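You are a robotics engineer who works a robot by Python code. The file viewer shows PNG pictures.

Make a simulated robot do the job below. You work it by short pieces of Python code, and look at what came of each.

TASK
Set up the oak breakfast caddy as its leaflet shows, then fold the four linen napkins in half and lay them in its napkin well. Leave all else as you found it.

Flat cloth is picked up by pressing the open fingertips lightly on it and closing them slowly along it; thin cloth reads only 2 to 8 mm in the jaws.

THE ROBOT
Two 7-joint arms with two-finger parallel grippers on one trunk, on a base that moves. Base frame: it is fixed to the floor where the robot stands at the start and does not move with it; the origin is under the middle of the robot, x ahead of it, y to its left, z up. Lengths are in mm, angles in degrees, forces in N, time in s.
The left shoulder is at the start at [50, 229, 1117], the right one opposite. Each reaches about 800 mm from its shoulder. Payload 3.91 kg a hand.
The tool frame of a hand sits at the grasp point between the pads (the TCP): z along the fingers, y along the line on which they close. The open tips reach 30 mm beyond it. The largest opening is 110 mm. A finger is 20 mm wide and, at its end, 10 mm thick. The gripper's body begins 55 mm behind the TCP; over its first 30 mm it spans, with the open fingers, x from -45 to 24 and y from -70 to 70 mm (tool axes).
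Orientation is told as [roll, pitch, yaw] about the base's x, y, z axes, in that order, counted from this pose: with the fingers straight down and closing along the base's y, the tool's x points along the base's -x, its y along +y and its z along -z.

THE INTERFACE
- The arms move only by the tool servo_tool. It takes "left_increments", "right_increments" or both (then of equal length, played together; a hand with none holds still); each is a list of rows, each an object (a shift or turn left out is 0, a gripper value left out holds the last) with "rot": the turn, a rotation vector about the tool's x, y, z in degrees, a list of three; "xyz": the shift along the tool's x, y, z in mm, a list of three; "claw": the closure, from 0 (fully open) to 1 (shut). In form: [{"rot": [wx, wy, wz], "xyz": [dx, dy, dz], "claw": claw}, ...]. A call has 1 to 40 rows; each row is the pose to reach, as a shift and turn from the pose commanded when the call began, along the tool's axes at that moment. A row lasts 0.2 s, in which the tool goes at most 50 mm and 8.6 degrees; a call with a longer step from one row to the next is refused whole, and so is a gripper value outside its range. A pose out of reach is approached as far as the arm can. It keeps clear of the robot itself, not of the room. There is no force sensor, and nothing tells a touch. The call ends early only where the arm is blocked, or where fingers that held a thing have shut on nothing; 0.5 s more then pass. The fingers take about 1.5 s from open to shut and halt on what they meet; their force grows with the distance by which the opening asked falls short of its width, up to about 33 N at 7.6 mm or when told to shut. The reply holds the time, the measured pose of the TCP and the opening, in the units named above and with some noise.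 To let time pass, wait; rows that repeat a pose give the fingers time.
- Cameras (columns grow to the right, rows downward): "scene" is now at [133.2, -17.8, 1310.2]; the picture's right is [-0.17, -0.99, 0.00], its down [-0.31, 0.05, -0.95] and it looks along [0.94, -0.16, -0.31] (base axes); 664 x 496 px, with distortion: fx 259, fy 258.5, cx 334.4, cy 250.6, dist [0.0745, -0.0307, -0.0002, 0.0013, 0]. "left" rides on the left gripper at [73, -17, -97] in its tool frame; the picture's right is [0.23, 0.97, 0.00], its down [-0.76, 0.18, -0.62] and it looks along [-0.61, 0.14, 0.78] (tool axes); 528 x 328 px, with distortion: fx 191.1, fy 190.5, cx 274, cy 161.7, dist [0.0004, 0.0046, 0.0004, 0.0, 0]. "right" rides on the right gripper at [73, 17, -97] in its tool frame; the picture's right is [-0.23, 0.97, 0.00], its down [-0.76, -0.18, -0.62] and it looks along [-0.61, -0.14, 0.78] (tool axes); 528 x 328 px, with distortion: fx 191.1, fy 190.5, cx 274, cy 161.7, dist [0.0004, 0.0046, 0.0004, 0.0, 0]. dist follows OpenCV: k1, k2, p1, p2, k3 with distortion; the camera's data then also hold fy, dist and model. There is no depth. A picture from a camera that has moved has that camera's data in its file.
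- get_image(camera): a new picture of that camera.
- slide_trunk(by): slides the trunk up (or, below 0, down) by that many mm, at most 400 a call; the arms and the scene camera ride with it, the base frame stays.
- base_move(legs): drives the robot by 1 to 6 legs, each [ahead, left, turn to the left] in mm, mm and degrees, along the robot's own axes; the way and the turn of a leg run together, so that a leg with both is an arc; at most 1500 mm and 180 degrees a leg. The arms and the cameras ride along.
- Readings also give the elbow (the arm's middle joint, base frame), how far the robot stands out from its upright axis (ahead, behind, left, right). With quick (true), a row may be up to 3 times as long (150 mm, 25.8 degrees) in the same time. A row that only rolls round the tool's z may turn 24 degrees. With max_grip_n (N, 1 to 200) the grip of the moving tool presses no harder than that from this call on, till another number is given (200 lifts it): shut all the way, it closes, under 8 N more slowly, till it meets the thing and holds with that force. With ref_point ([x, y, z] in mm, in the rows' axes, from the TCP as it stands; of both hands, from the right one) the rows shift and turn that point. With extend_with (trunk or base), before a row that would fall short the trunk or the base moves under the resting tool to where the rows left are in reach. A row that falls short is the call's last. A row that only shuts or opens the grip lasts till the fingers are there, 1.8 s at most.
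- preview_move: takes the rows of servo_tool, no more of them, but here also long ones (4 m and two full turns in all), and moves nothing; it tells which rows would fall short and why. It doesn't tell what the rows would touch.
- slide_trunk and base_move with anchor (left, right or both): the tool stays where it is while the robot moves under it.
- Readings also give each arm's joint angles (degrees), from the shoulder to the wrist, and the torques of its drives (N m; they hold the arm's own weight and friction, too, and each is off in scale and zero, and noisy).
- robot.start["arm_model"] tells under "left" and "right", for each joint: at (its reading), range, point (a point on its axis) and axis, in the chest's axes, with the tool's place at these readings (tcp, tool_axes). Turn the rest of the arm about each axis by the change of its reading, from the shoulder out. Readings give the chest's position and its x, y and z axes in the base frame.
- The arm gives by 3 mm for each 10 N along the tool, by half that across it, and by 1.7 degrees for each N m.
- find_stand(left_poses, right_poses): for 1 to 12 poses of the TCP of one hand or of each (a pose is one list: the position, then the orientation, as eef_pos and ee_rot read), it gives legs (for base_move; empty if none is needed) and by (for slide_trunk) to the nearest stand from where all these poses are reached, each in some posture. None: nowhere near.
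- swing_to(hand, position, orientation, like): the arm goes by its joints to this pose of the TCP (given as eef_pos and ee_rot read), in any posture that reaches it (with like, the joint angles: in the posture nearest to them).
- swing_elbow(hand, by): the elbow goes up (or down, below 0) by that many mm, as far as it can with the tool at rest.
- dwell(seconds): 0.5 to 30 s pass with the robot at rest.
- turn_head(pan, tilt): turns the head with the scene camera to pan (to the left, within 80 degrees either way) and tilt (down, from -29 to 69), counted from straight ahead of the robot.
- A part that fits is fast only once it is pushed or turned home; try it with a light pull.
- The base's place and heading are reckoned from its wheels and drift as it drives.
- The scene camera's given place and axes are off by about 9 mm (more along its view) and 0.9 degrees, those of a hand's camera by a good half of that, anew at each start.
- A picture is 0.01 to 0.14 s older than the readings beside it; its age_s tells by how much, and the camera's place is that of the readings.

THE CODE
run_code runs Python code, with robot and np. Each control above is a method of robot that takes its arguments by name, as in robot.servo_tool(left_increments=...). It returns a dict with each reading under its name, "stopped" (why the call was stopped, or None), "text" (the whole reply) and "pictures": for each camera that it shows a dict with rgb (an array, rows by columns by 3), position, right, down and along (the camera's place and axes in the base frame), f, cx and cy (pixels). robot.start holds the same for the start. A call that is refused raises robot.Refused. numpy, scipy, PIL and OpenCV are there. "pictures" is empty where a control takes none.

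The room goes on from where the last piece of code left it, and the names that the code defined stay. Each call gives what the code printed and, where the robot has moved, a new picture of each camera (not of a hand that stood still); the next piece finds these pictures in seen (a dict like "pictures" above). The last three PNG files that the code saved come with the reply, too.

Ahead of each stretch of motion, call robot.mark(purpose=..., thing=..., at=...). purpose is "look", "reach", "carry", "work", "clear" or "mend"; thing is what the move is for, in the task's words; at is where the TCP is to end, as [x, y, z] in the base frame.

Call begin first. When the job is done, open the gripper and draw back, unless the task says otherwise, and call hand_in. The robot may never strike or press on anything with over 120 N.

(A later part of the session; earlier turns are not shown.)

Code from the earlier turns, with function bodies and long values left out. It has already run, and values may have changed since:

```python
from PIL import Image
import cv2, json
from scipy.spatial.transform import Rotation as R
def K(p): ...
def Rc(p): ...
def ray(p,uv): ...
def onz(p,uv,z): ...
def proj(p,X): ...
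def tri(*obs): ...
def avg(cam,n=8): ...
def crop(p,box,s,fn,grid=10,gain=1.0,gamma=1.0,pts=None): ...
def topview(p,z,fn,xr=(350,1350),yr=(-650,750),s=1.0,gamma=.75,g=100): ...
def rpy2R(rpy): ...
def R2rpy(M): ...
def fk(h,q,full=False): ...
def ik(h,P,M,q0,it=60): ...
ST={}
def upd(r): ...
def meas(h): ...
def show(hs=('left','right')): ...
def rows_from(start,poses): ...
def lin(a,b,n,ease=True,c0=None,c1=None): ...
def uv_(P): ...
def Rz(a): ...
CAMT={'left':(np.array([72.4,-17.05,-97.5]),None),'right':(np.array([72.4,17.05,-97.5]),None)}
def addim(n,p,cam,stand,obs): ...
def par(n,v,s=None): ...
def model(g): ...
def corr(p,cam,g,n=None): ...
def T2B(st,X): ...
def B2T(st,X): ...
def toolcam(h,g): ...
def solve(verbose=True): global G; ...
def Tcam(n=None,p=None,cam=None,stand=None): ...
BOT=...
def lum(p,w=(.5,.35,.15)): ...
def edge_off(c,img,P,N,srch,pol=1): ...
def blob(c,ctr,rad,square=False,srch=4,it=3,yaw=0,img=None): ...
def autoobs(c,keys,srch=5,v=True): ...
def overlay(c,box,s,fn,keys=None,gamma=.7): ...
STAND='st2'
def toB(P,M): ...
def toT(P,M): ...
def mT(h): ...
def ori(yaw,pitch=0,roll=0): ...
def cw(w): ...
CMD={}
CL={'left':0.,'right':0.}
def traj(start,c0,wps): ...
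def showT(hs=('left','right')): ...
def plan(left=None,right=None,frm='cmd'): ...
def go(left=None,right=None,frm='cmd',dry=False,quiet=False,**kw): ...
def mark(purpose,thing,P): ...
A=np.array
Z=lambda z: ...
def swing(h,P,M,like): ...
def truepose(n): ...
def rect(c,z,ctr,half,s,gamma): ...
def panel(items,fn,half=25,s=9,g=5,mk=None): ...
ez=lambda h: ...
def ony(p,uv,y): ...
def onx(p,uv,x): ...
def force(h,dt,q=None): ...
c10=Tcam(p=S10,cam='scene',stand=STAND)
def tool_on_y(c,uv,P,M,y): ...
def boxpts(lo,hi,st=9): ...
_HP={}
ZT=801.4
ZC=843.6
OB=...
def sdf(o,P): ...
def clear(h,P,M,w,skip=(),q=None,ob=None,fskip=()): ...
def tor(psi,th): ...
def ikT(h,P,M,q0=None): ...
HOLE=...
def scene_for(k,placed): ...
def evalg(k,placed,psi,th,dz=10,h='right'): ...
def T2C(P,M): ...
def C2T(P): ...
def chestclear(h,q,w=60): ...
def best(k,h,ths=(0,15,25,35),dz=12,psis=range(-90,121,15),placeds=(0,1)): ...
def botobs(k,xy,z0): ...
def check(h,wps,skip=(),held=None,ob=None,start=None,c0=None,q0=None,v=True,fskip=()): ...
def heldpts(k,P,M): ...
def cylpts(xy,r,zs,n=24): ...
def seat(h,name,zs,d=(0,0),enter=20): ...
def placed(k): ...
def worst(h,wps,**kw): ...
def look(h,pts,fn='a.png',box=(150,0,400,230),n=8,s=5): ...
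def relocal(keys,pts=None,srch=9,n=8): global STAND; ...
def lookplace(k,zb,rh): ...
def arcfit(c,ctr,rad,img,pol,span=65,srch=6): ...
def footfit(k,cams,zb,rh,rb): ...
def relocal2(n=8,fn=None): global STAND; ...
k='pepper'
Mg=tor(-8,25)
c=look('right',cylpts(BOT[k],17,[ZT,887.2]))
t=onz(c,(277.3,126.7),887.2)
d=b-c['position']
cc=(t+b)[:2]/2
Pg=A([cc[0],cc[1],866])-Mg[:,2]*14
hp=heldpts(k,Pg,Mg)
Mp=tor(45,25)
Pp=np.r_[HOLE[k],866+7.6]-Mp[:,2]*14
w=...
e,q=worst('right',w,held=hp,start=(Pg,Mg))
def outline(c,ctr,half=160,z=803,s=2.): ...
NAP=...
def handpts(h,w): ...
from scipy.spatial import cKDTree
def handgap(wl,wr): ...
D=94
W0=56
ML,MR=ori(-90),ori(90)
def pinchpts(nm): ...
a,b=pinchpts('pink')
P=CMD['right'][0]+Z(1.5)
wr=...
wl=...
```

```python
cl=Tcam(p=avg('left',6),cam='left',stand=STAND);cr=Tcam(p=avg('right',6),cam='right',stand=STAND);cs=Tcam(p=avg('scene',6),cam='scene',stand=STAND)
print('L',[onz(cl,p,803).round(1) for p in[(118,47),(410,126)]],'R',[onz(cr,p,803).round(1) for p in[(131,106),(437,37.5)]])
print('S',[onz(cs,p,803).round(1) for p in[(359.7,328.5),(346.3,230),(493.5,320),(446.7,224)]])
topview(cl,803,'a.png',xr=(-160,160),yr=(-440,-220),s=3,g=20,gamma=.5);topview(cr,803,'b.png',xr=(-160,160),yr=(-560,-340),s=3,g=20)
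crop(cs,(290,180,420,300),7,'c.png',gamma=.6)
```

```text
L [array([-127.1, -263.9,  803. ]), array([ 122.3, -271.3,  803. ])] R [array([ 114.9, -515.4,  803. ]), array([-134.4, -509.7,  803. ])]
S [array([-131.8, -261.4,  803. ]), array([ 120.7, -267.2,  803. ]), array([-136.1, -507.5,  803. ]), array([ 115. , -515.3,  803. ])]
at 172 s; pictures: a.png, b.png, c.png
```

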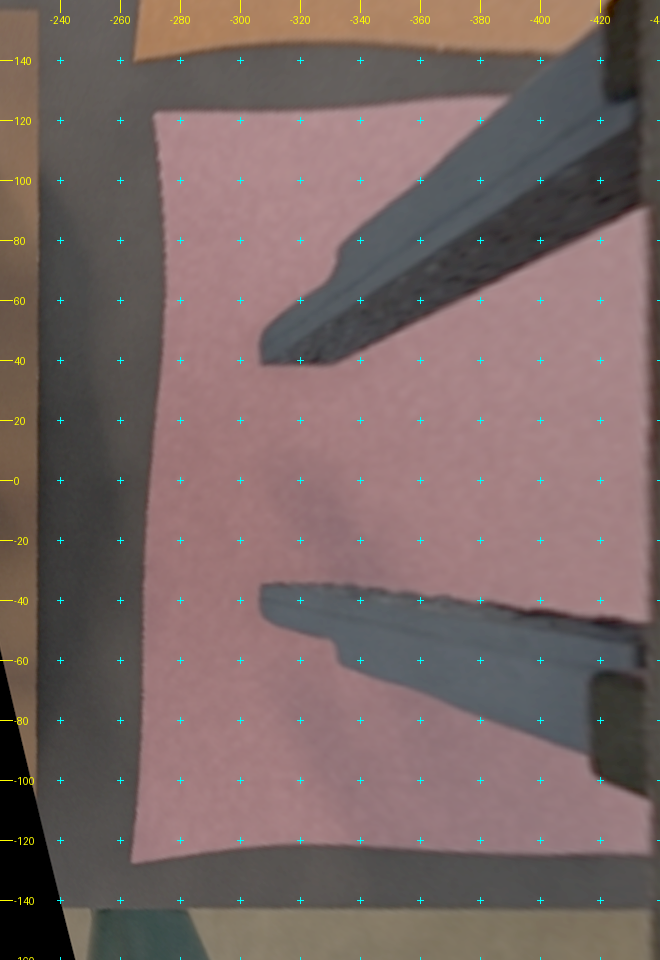

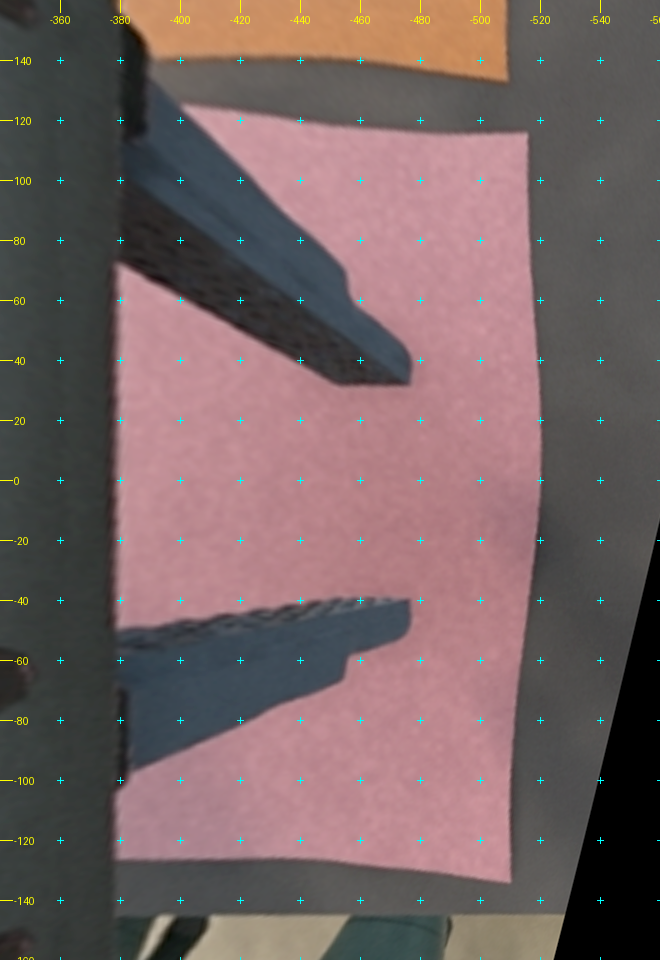

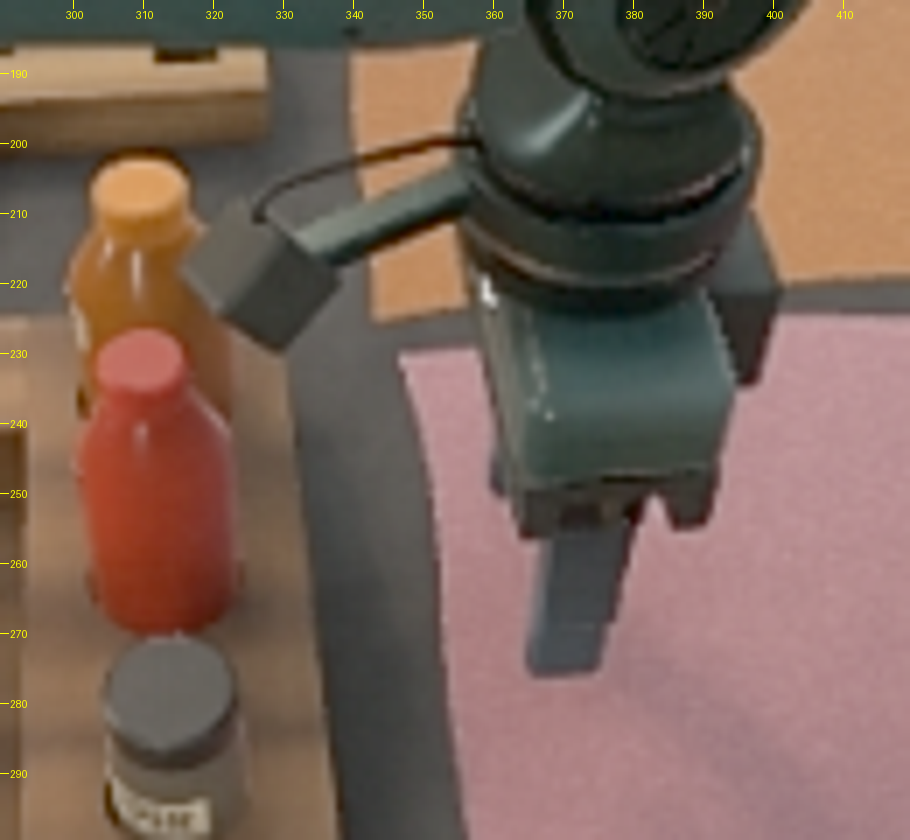

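```python
a=A([0,-303,0.]);b=A([-7,-481,0.])
mark('reach','pink napkin',b+Z(831))
r=go(left=[(a+Z(842),None,None,2),(a+Z(830.5),None,None,3)],right=[(b+Z(842),None,None,2),(b+Z(830.5),None,None,3)],max_grip_n=200)
```

```text
t 173.7 stopped None chest z 1118.2
left [-8.000e-01 -3.032e+02  8.346e+02] [  0.6   0.1 -89.8] w 55.4 err [-0.8 -0.2  4.1] [ 0.1 -0.6  0.2] 
   q [86.6, -4.1, -103.6, 74.4, 89.7, -76.3, -10.3] tq [10.35, -0.09, 3.22, 0.04, -0.14, 0.34, 0.07]
right [  -7.2 -480.8  833.9] [-0.3 -0.1 89.9] w 54.4 err [-0.2  0.2  3.4] [ 0.1 -0.3 -0.1] 
   q [98.3, 55.7, -118.4, 107.4, 87.9, -67.8, -39.5] tq [9.91, -1.98, 2.45, -0.49, -0.01, 0.32, 0.04]
at 174 s; pictures: scene, right, left
```

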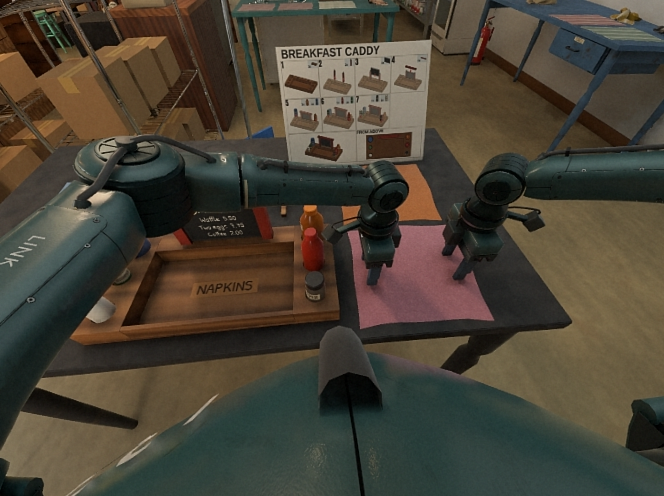

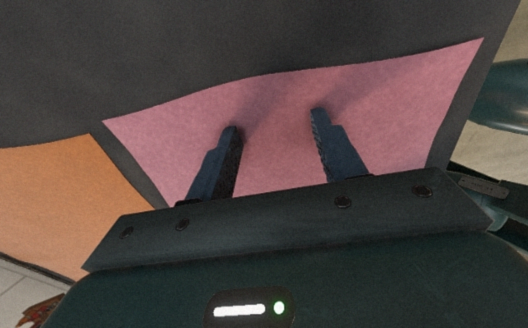

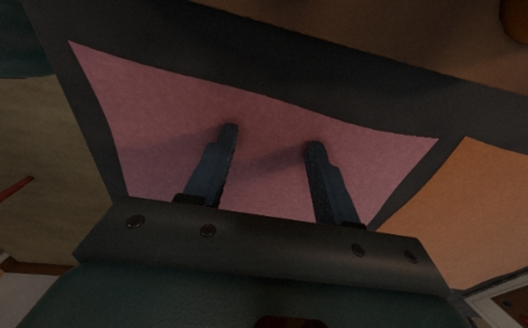

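```python
mark('work','pink napkin',b+Z(831))
r=go(left=[(a+Z(831.5),None,cw(13),9),(None,None,1,1)],right=[(b+Z(831),None,cw(13),9),(None,None,1,1)])
def views(fn='a.png',sbox=(200,150,560,400),n=4):
    cl=Tcam(p=avg('left',n),cam='left',stand=STAND);cr=Tcam(p=avg('right',n),cam='right',stand=STAND);cs=Tcam(p=avg('scene',n),cam='scene',stand=STAND)
    f=lambda c,g:cv2.resize((255*(c['rgb'][:240,30:500]/255.)**g).astype(np.uint8),None,fx=2.6,fy=2.6,interpolation=cv2.INTER_CUBIC)
    Image.fromarray(np.vstack([f(cl,.5),f(cr,.7)])).save('b.png');crop(cs,sbox,1300/(sbox[2]-sbox[0]),fn,grid=20,gamma=.7);return cl,cr,cs
cl,cr,cs=views(sbox=(300,180,540,350))
```

```text
STOPPED time: 176.1
left_eef_pos: [644.2, -210.6, 834.9]
left_ee_rot: [0.7, 0.1, -105.9]
left_gripper_width: 35.7
left_joint angles: [86.7, -4.0, -103.5, 74.6, 89.6, -76.3, -10.5]
left_joint torques: [12.67, 0.76, 5.56, -0.19, -0.03, -0.07, 0.07]
left_elbow: [648.9, 81.9, 1095.2]
right_eef_pos: [589.1, -379.4, 834.0]
right_ee_rot: [-0.3, 0.0, 73.9]
right_gripper_width: 35.7
right_joint angles: [98.4, 55.7, -118.3, 107.5, 87.8, -68.0, -39.3]
right_joint torques: [10.88, -1.34, 3.61, -0.78, 0.07, 0.0, -0.02]
right_elbow: [347.1, -521.1, 1136.1]
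left joints allow a turn about the tool's z of: [160.0, -180.0]
right joints allow a turn about the tool's z of: [210.0, -130.0]
trunk travel left (down, up): [-338.0, 165.0]
robot x, y, heading: [250.4, -1.5, -16.2]
stands out: [490.0, 300.0, 300.0, 550.0]
chest position: [253.2, 2.7, 1117.7]
chest axes: [[0.9592, -0.2828, 0.0001], [0.2828, 0.9592, 0.0], [-0.0001, 0.0001, 1.0]]
head pan, tilt: [-5.0, 50.0]
stopped in row 4 (left hand): the held thing left the tool; the commanded pose is now the measured one
t 176.1 stopped stopped in row 4 (left hand): the held thing left the tool; the commanded pose is now the measured one chest z 1117.7
left [ 6.000e-01 -3.035e+02  8.349e+02] [  0.7   0.1 -90. ] w 35.7  
   q [86.7, -4.0, -103.5, 74.6, 89.6, -76.3, -10.5] tq [12.67, 0.76, 5.56, -0.19, -0.03, -0.07, 0.07]
right [  -6.1 -480.9  834. ] [-0.3  0.  89.8] w 35.7  
   q [98.4, 55.7, -118.3, 107.5, 87.8, -68.0, -39.3] tq [10.88, -1.34, 3.61, -0.78, 0.07, 0.0, -0.02]
at 176 s; pictures: scene, right, left, b.png, a.png
```

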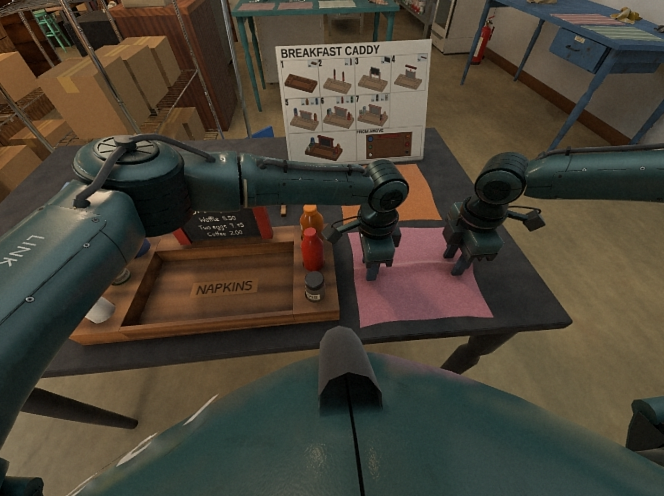

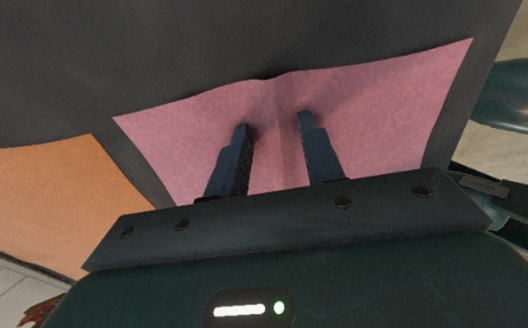

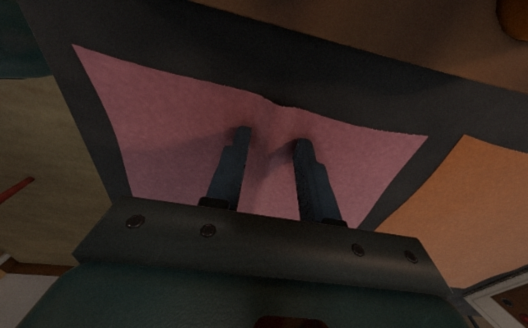

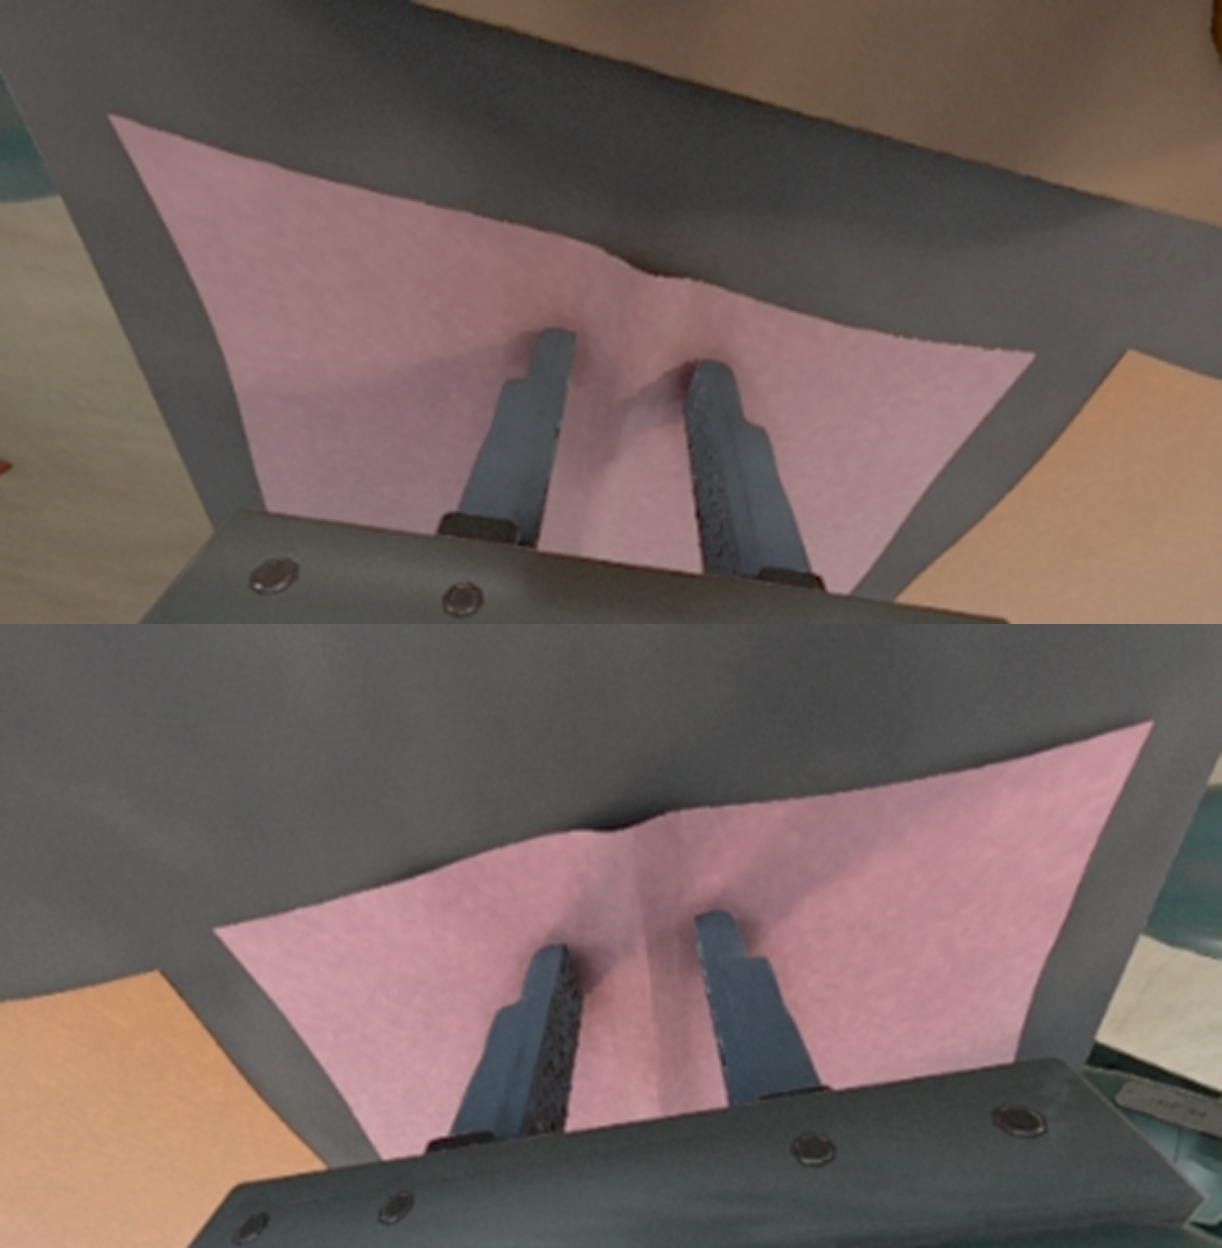

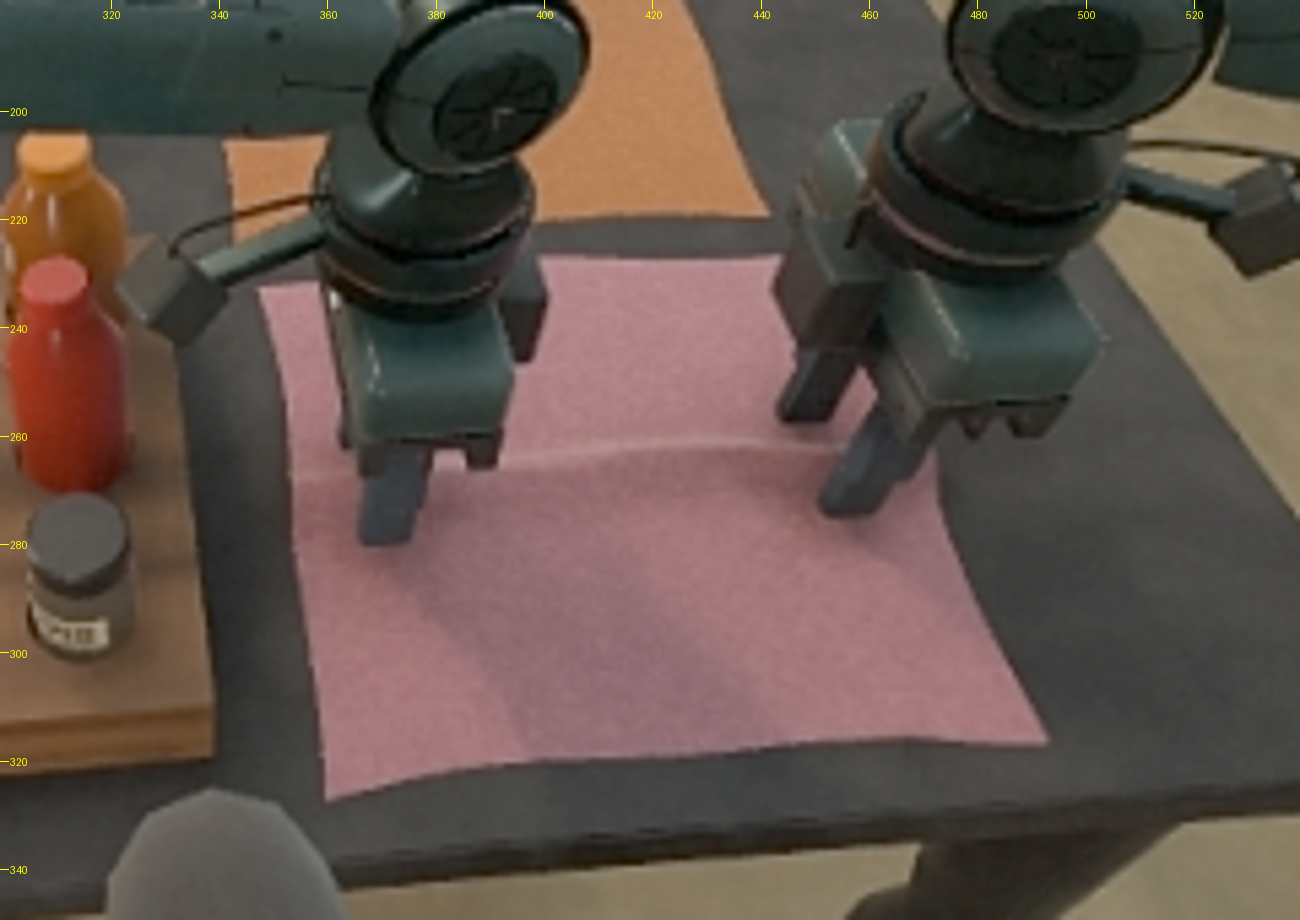

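```python
for h in('left','right'): CMD[h]=mT(h);CL[h]=cw(35.7)
r=go(left=[(a+Z(832.3),ML,None,1),(None,None,cw(13),4),(None,None,1,1)],right=[(b+Z(831.5),MR,None,1),(None,None,cw(13),4),(None,None,1,1)])
cl,cr,cs=views(sbox=(300,180,540,350))
```

```text
t 178.0 stopped None chest z 1118.0
left [   1.  -303.3  834.8] [  0.2  -0.2 -89.8] w 2.0 err [ 1.  -0.3  2.5] [-0.2 -0.2  0.2] 
   q [86.4, -3.9, -103.2, 74.0, 89.9, -76.4, -11.0] tq [10.51, -0.14, 3.75, 0.12, 0.14, -0.19, 0.09]
right [  -6.9 -480.4  833.8] [-0.1 -0.1 89.8] w 2.0 err [0.1 0.6 2.3] [ 0.1 -0.1 -0.2] 
   q [98.1, 55.7, -118.1, 107.3, 88.1, -68.1, -39.5] tq [9.61, -1.0, 2.09, -0.86, -0.41, 0.02, -0.02]
at 178 s; pictures: scene, right, left, b.png, a.png
```

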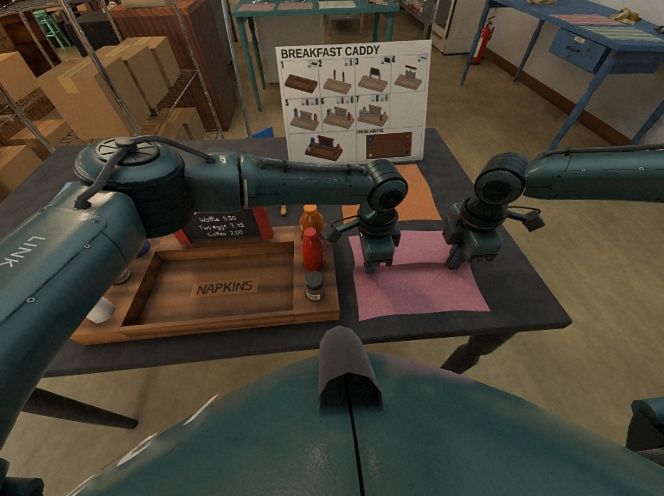

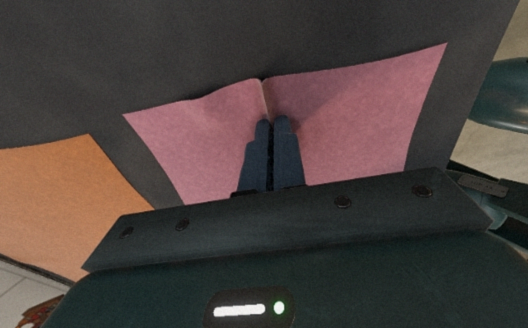

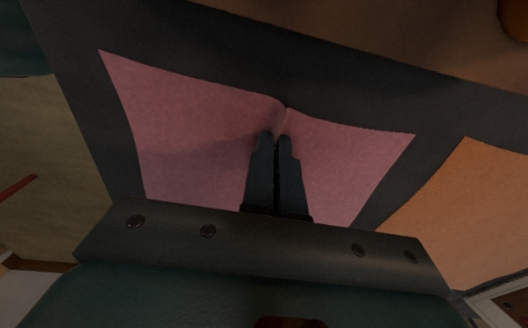

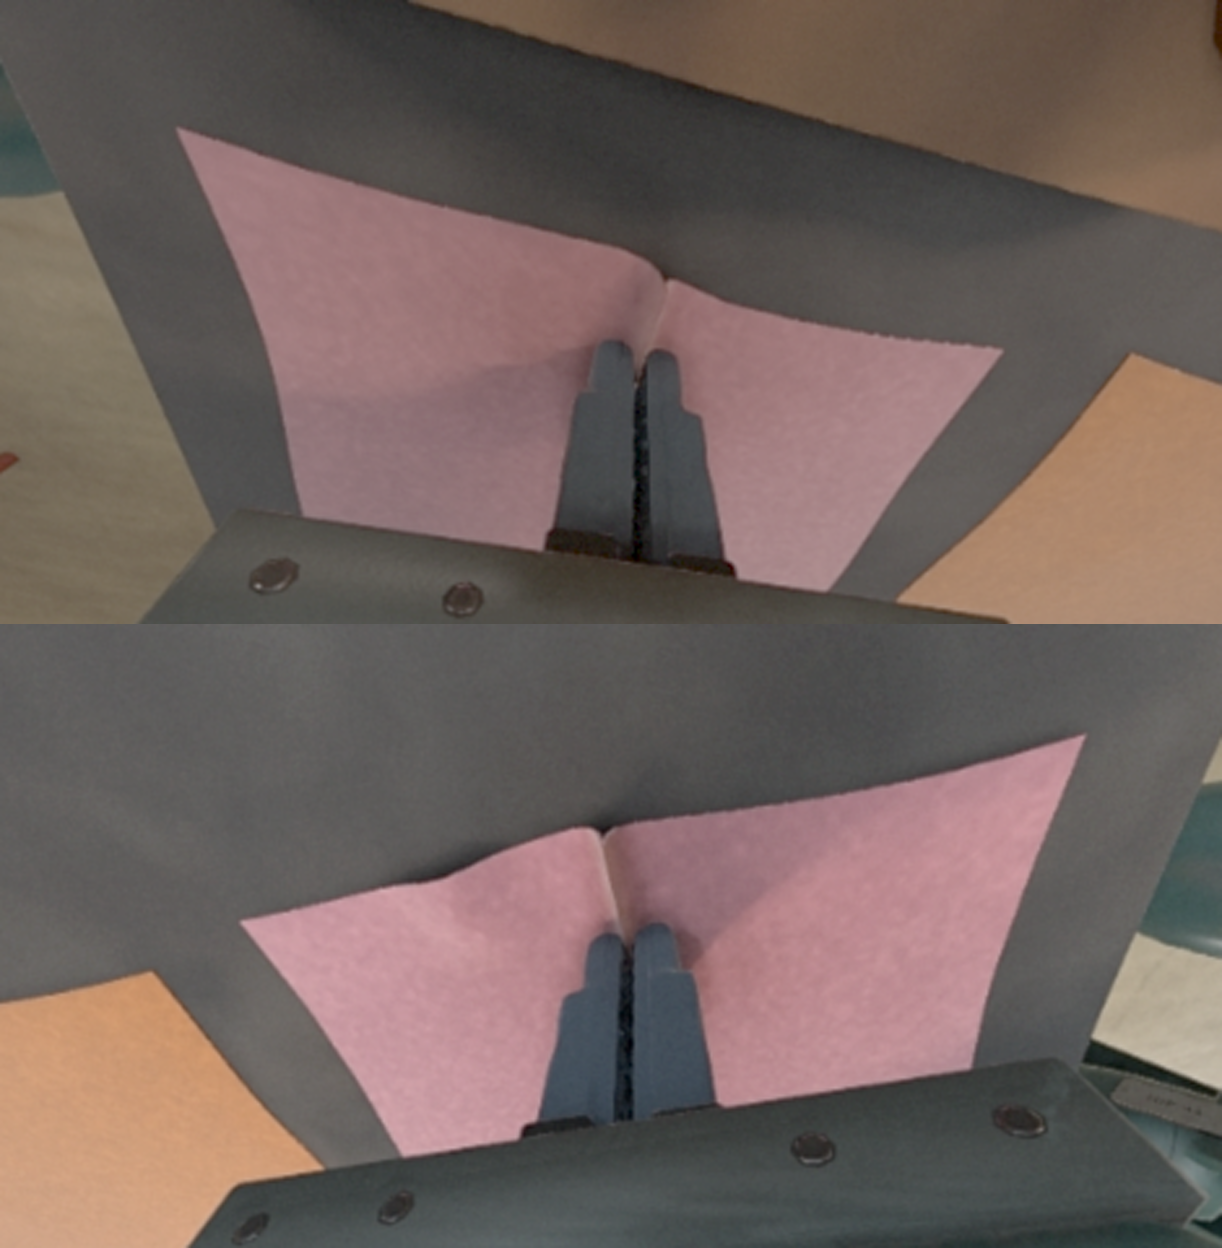

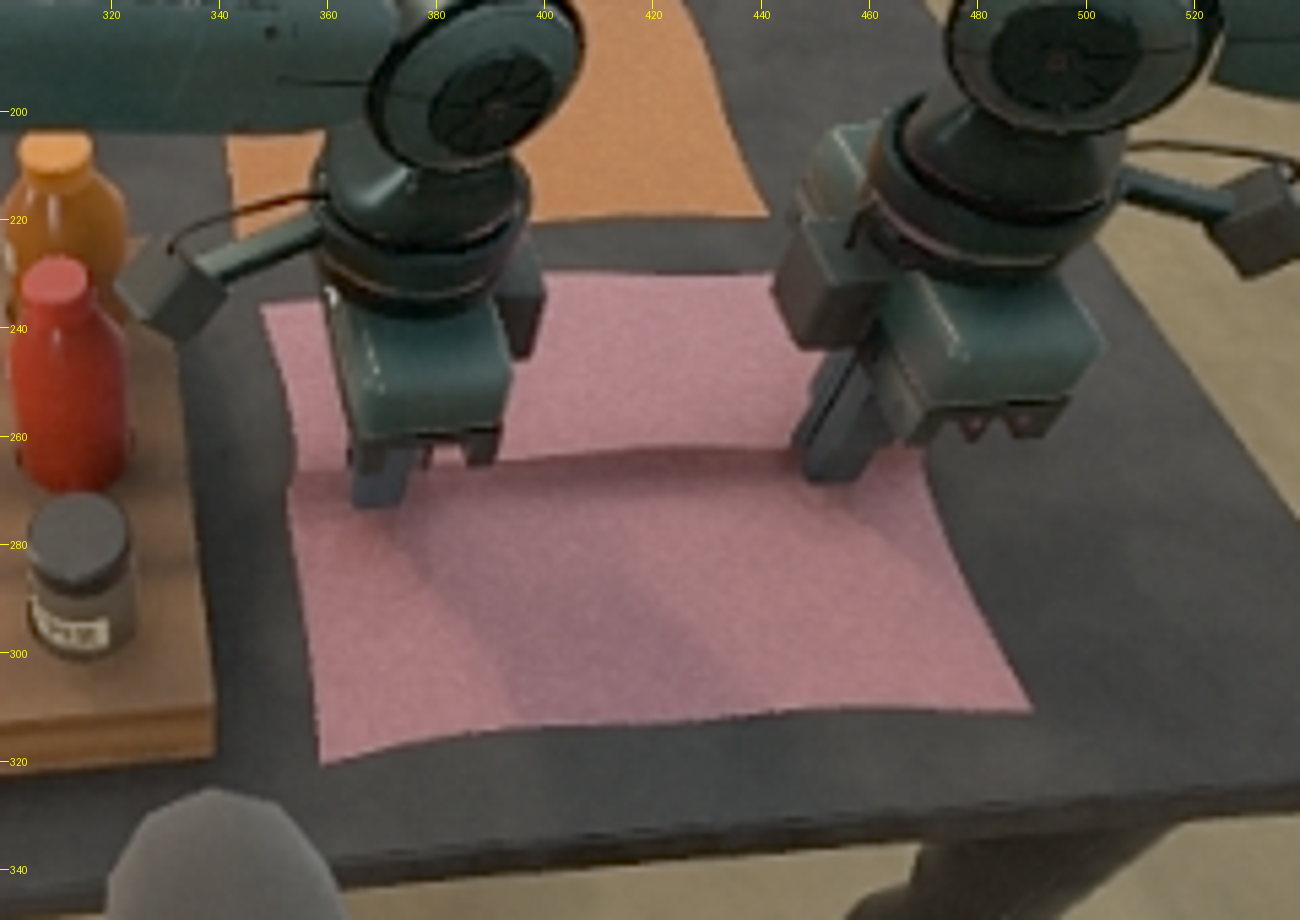

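```python
mark('work','pink napkin',b+Z(1090))
r=go(left=[(a+Z(900),None,None,4),(a+Z(1090),None,None,7)],right=[(b+Z(899.5),None,None,4),(b+Z(1089.5),None,None,7)])
cl,cr,cs=views(sbox=(300,60,640,320))
```

```text
t 180.6 stopped None chest z 1117.7
left [ 3.0000e-01 -3.0330e+02  1.0895e+03] [ -0.3  -0.2 -89.9] w 2.0 err [ 0.3 -0.3 -0.5] [-0.2  0.3  0.1] 
   q [109.4, -4.3, -85.2, 67.9, 107.3, -100.0, -14.7] tq [13.19, 2.63, 5.05, -1.28, -0.14, -0.15, 0.17]
right [  -6.7 -481.3 1089.7] [ 0.1  0.  89.9] w 2.0 err [ 0.3 -0.3  0.2] [ 0.   0.1 -0.1] 
   q [123.7, 55.1, -103.9, 101.9, 111.6, -99.9, -44.0] tq [11.48, -3.56, 3.71, -1.65, -0.08, -0.06, 0.06]
at 181 s; pictures: scene, right, left, b.png, a.png
```

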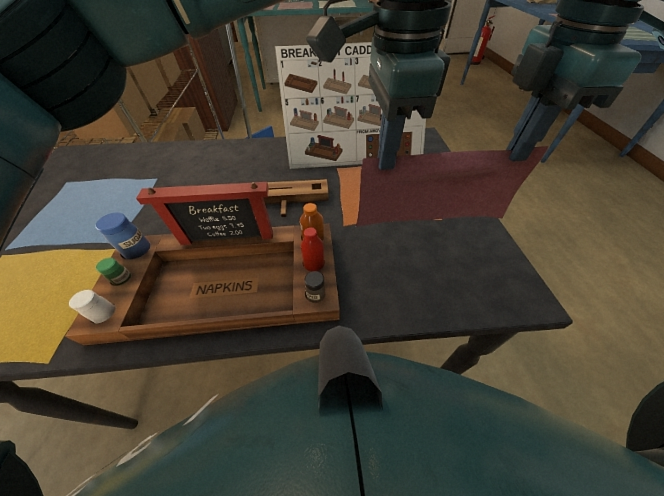

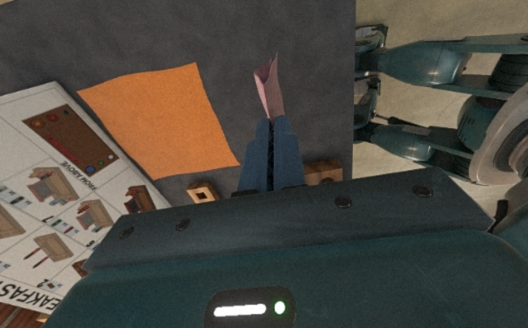

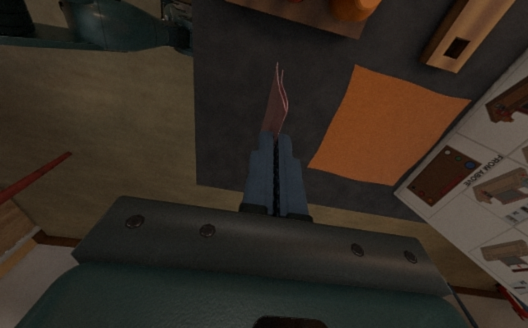

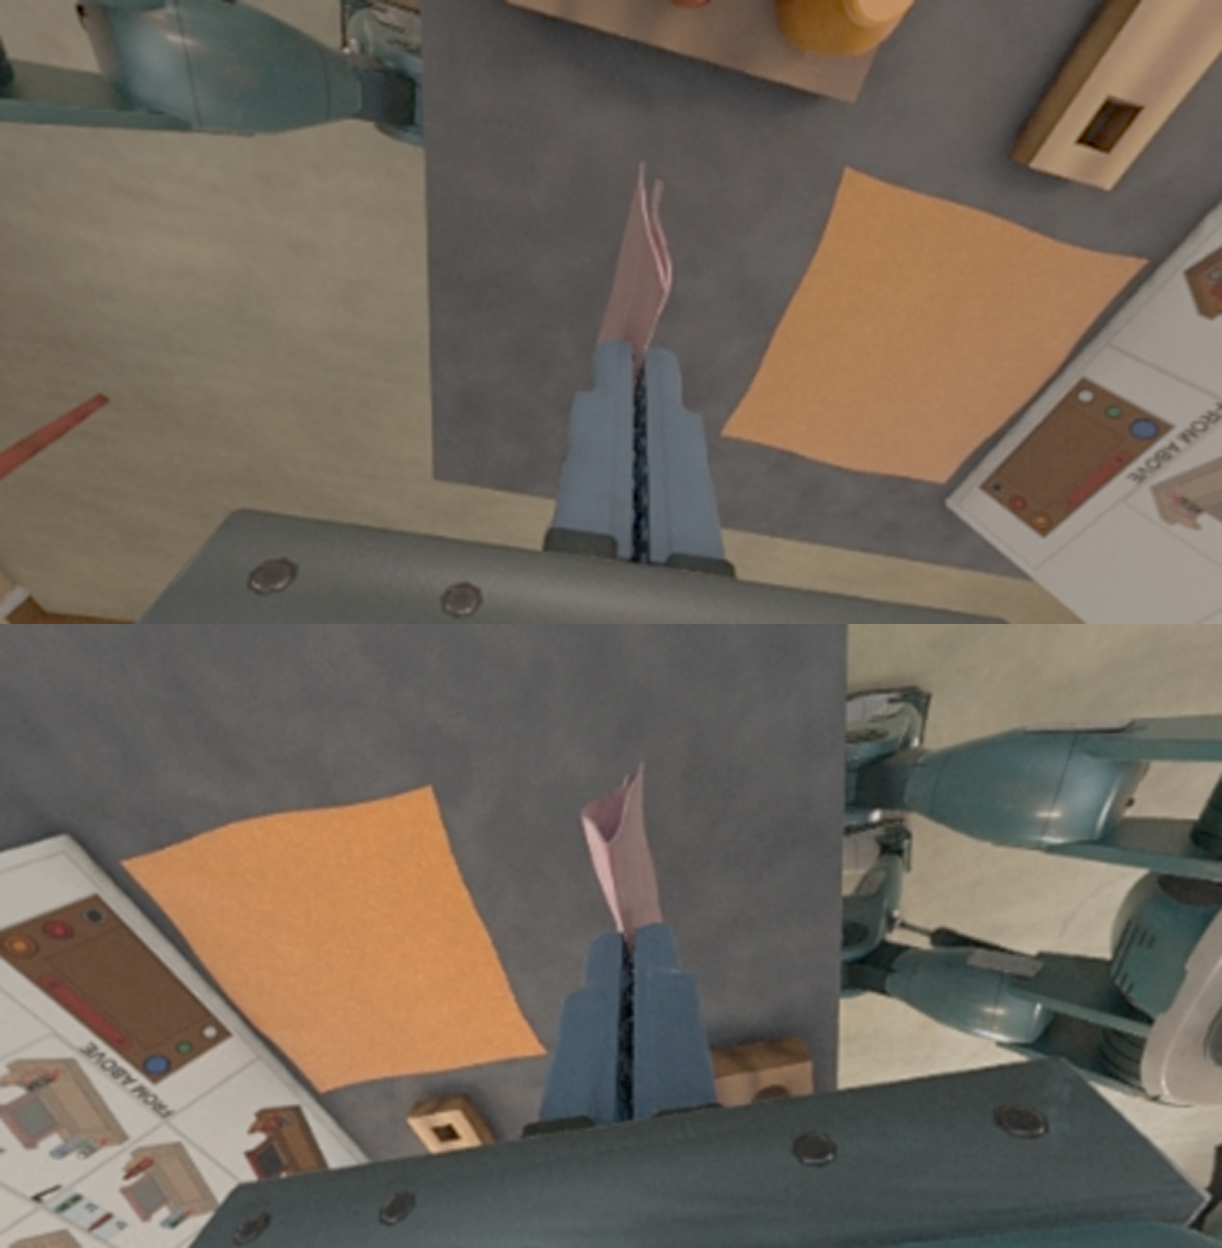

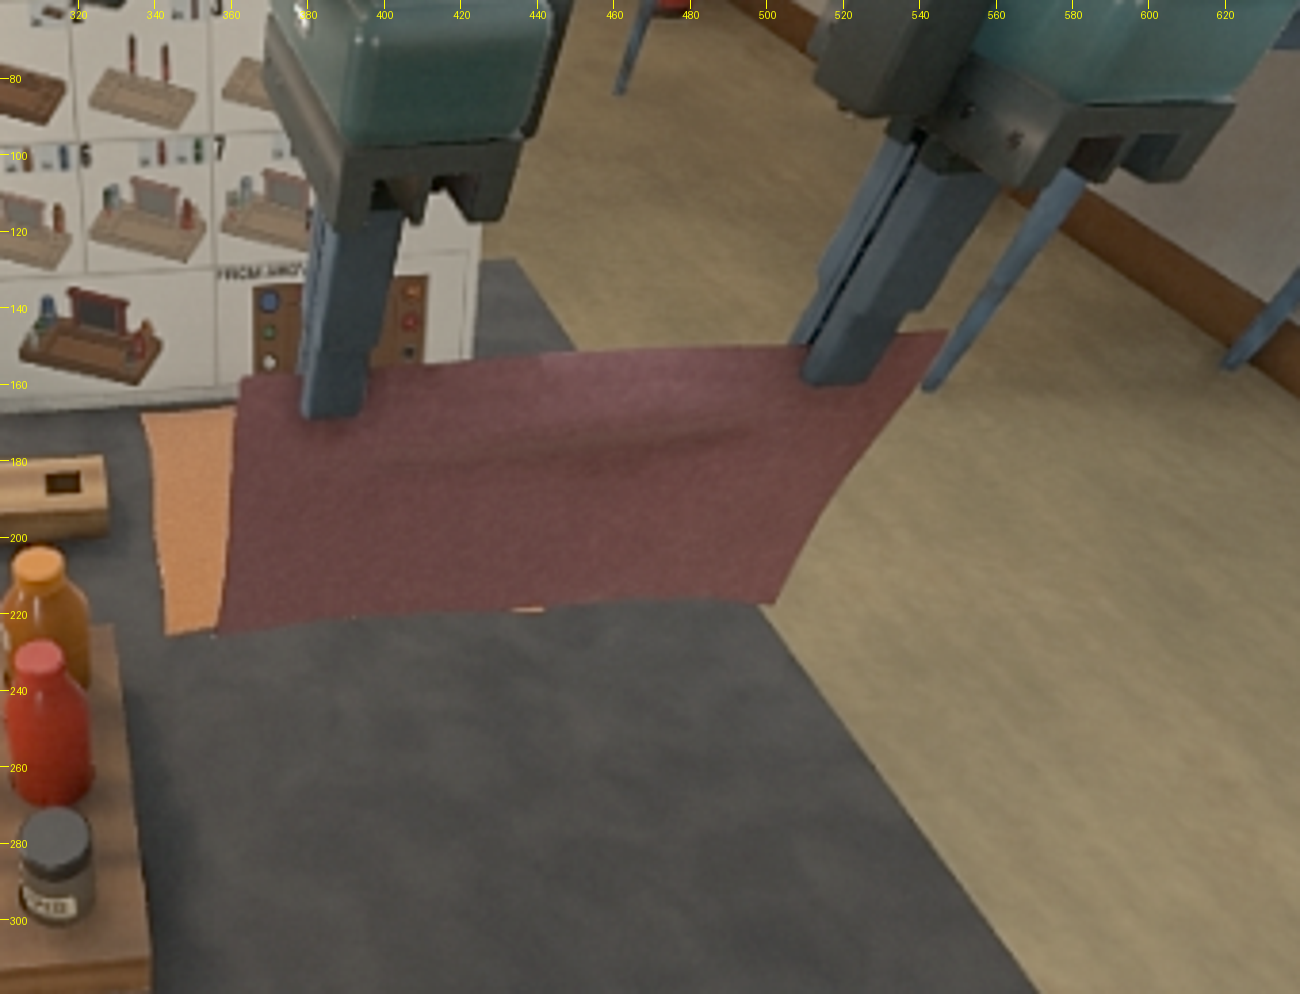

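```python
print([onx(cs,p,u).round() for p,u in[((356,225),0),((502,217.3),-8),((362.5,158.3),0),((547.5,145.5),-6)]])
def lean(M,th): return R.from_euler('y',-th,degrees=True).as_matrix()@M
def tipw(h,u,v,z,th,c,n):
    M=lean(ML if h=='left' else MR,th);return (A([u,v,z*1.])-30*M[:,2],M,c,n)
def both(seq,dv=89,vc=0): return [[tipw(h,u,vc+s*dv,z,th,c,n) for u,z,th,c,n in seq] for h,s in(('left',1),('right',-1))]
HU=46
wl=[(A([8,-110,1096.]),None,None,6),(A([28,80,1085.]),None,None,7)];wr=[(A([5,-288,1096.]),None,None,6),(A([28,-98,1085.]),None,None,7)]
l2,r2=both([(38,1000,0,None,3),(HU,942,0,None,4)]);wl+=l2;wr+=r2
e1,q1=worst('left',wl);e2,q2=worst('right',wr)
DR=[(44,922,0,None,2),(22,893,6,None,3),(-14,862,11,None,3),(-48,836,14,None,3),(-70,821,15,None,3)]
l3,r3=both(DR);ob={k:v for k,v in OB.items()}
ob.pop('caddy');ob.update(cf=('box',A([-110,-225,790.]),A([-102,225,ZC])),cb=('box',A([61.5,-225,790.]),A([110,225,ZC])),cl=('box',A([-110,142.5,790.]),A([110,225,ZC])),cr=('box',A([-110,-225,790.]),A([110,-142.5,ZC])),floor=('box',A([-110,-225,790.]),A([110,225,809.])))
OB=ob
worst('left',l3,start=e1,q0=q1,fskip=('floor','table'));worst('right',r3,start=e2,q0=q2,fskip=('floor','table'))
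mark('carry','pink napkin',A([HU,-89,972]))
r=go(left=wl,right=wr)
cl,cr,cs=views(sbox=(60,120,400,360))
```

```text
[array([   0., -267.,  941.]), array([  -8., -522.,  940.]), array([   0., -268., 1069.]), array([  -6., -519., 1071.])]
clear ((11.0, 'rail/finger'), 20) held None step 38 0.0 ik 0 margin 9 chest 145
clear ((11.0, 'rail/finger'), 20) held None step 38 0.0 ik 0 margin 11 chest 110
clear ((3.9, 'dowL/body'), 5) held None step 17 2.5 ik 0 margin 10 chest 194
clear ((3.9, 'dowR/body'), 5) held None step 17 2.5 ik 0 margin 9 chest 79
t 185.6 stopped None chest z 1118.0
left [ 46.6  88.6 971.2] [ -0.1   0.1 -89.8] w 2.0 err [ 0.6 -0.4 -0.8] [0.1 0.1 0.2] 
   q [98.9, 56.4, -94.2, 96.6, 95.2, -92.7, -49.1] tq [12.09, -0.19, 6.11, -0.39, -0.08, -0.15, 0.12]
right [ 46.3 -89.3 971.9] [ 0.1  0.  89.9] w 2.0 err [ 0.3 -0.3 -0.1] [ 0.   0.1 -0.1] 
   q [105.4, -12.4, -106.0, 56.9, 113.3, -82.7, -24.8] tq [15.2, 2.62, 2.88, -2.02, -0.09, 0.07, 0.01]
at 186 s; pictures: scene, right, left, b.png, a.png
```

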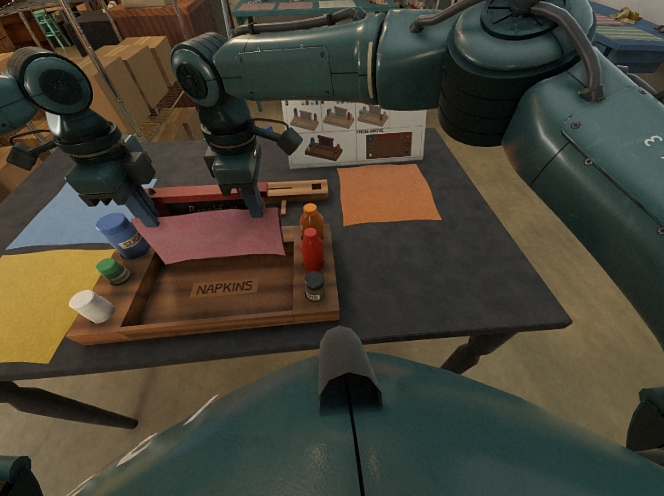

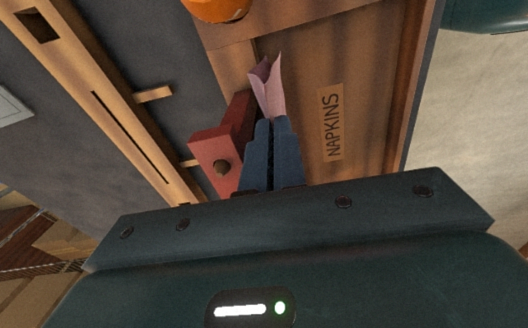

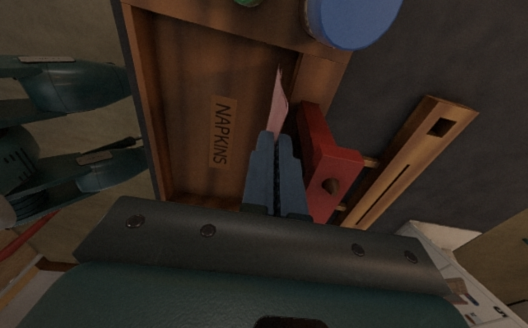

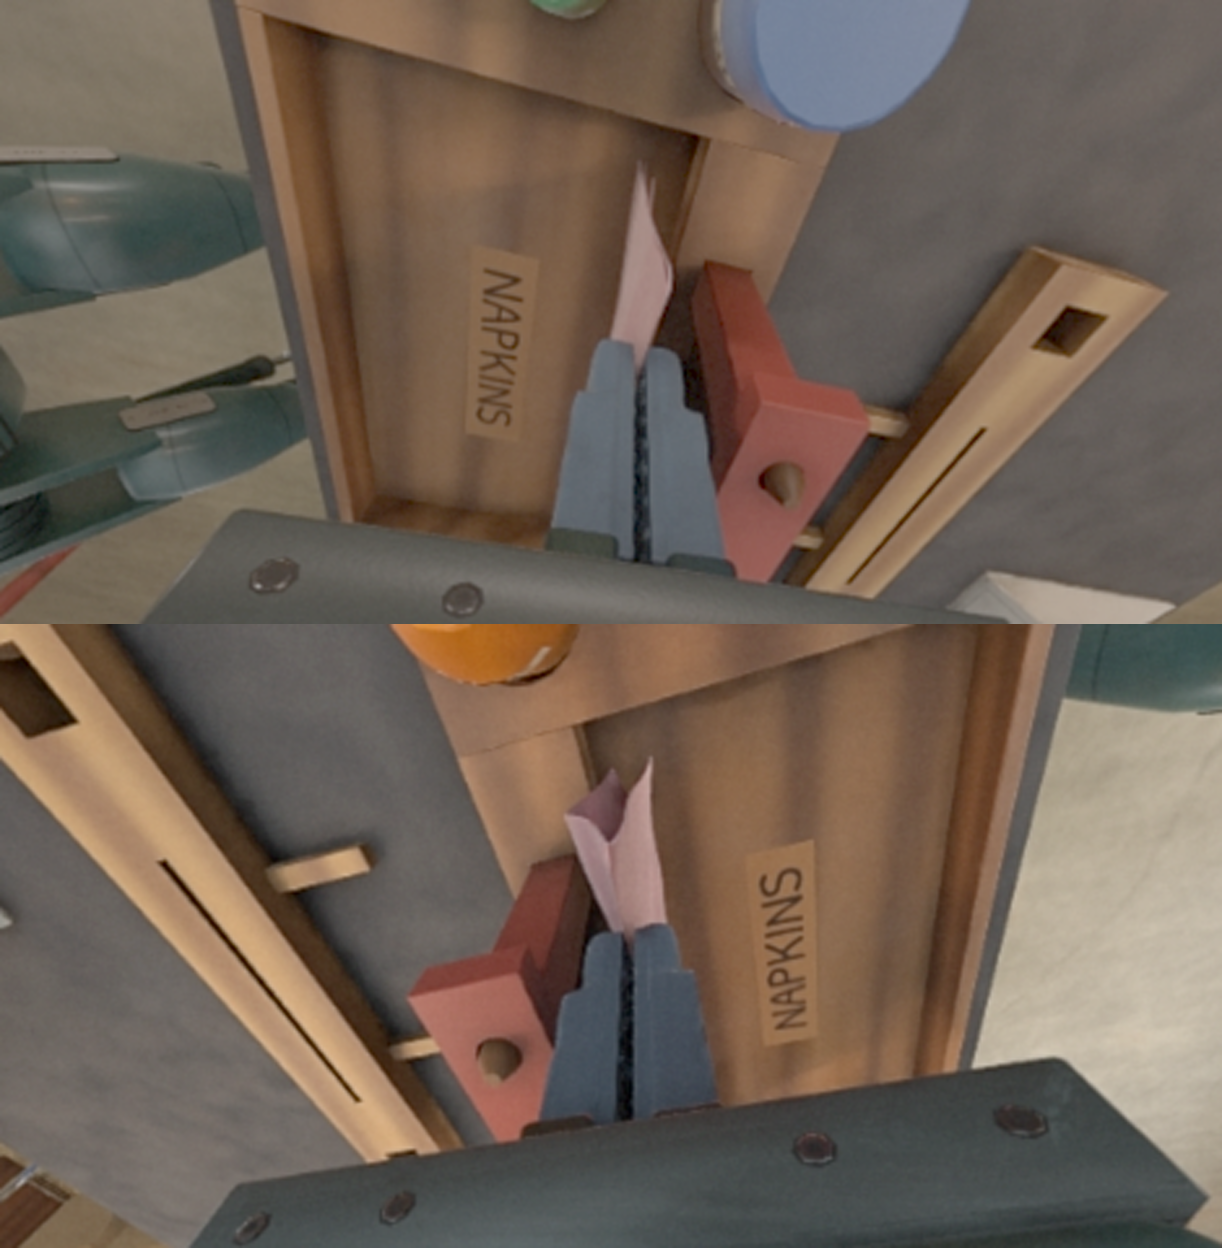

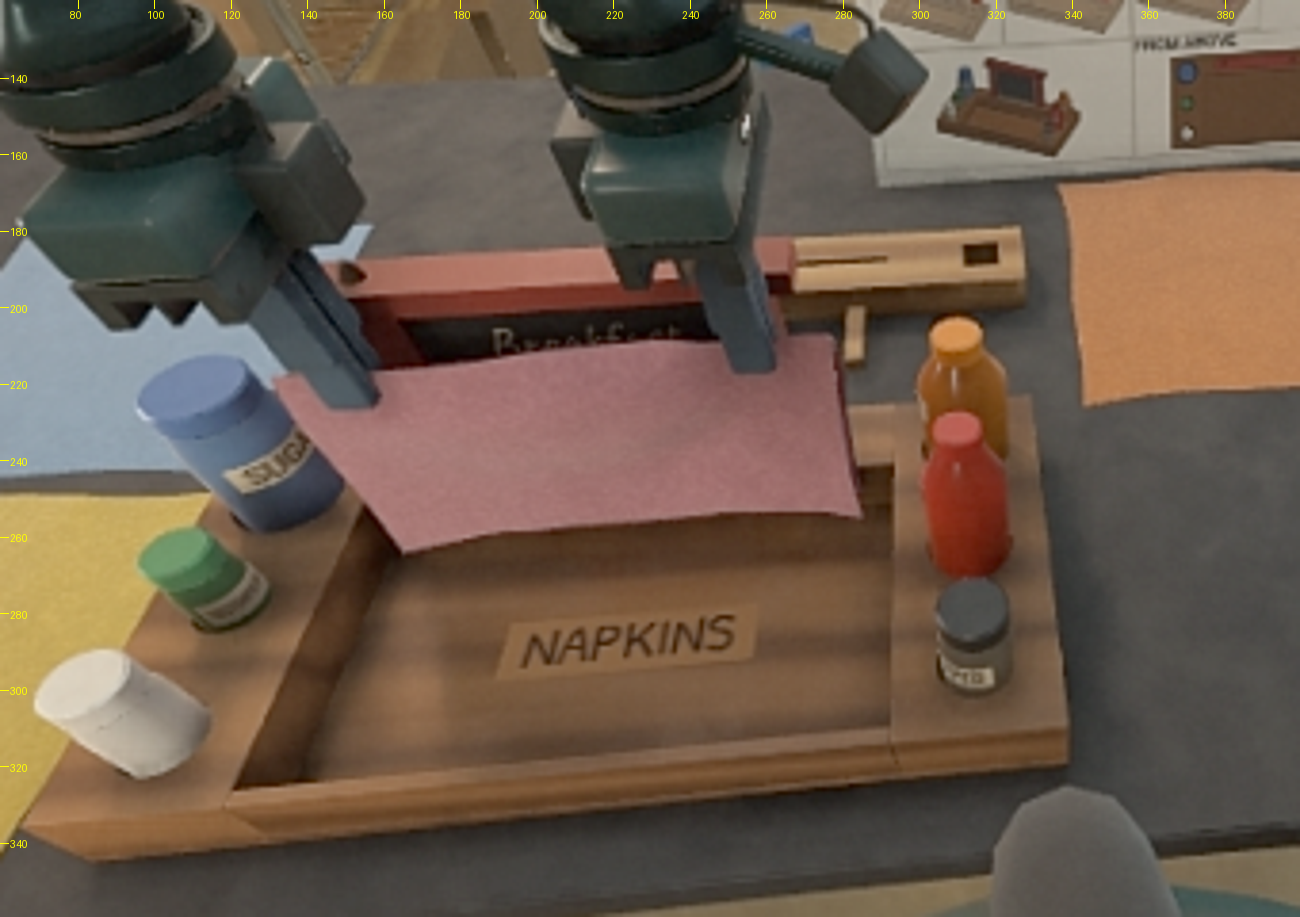

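```python
DR=[(43,926,4,None,2),(18,897,11,None,3),(-17,866,14,None,3),(-49,839,15,None,3),(-68,821,15,None,3)]
l3,r3=both(DR)
worst('left',l3,fskip=('floor','table'));worst('right',r3,fskip=('floor','table'));handgap(l3,r3)
mark('carry','pink napkin',r3[-1][0])
r=go(left=l3,right=r3)
cl,cr,cs=views(sbox=(60,160,400,400))
```

```text
clear ((12.9, 'rail/finger'), 1) held None step 17 2.6 ik 0 margin 11 chest 195
clear ((12.9, 'rail/finger'), 1) held None step 17 2.6 ik 0 margin 9 chest 80
hand gap 82
t 189.1 stopped None chest z 1117.7
left [-75.3  88.9 849.5] [ 14.9   0.  -90.1] w 2.0 err [ 0.5 -0.1 -0.5] [ 0.   0.1 -0.1] 
   q [83.5, 78.6, -102.6, 133.2, 62.6, -69.4, -29.5] tq [5.98, 2.03, 4.62, 1.56, -0.38, 0.13, 0.1]
right [-75.1 -89.4 850.1] [-14.7   0.   90. ] w 2.0 err [ 0.7 -0.4  0.1] [-0.   0.3  0. ] 
   q [105.1, -13.7, -117.6, 94.9, 87.9, -62.2, 18.5] tq [11.88, 1.76, 3.14, -1.65, -0.32, 0.0, 0.01]
at 189 s; pictures: scene, right, left, b.png, a.png
```

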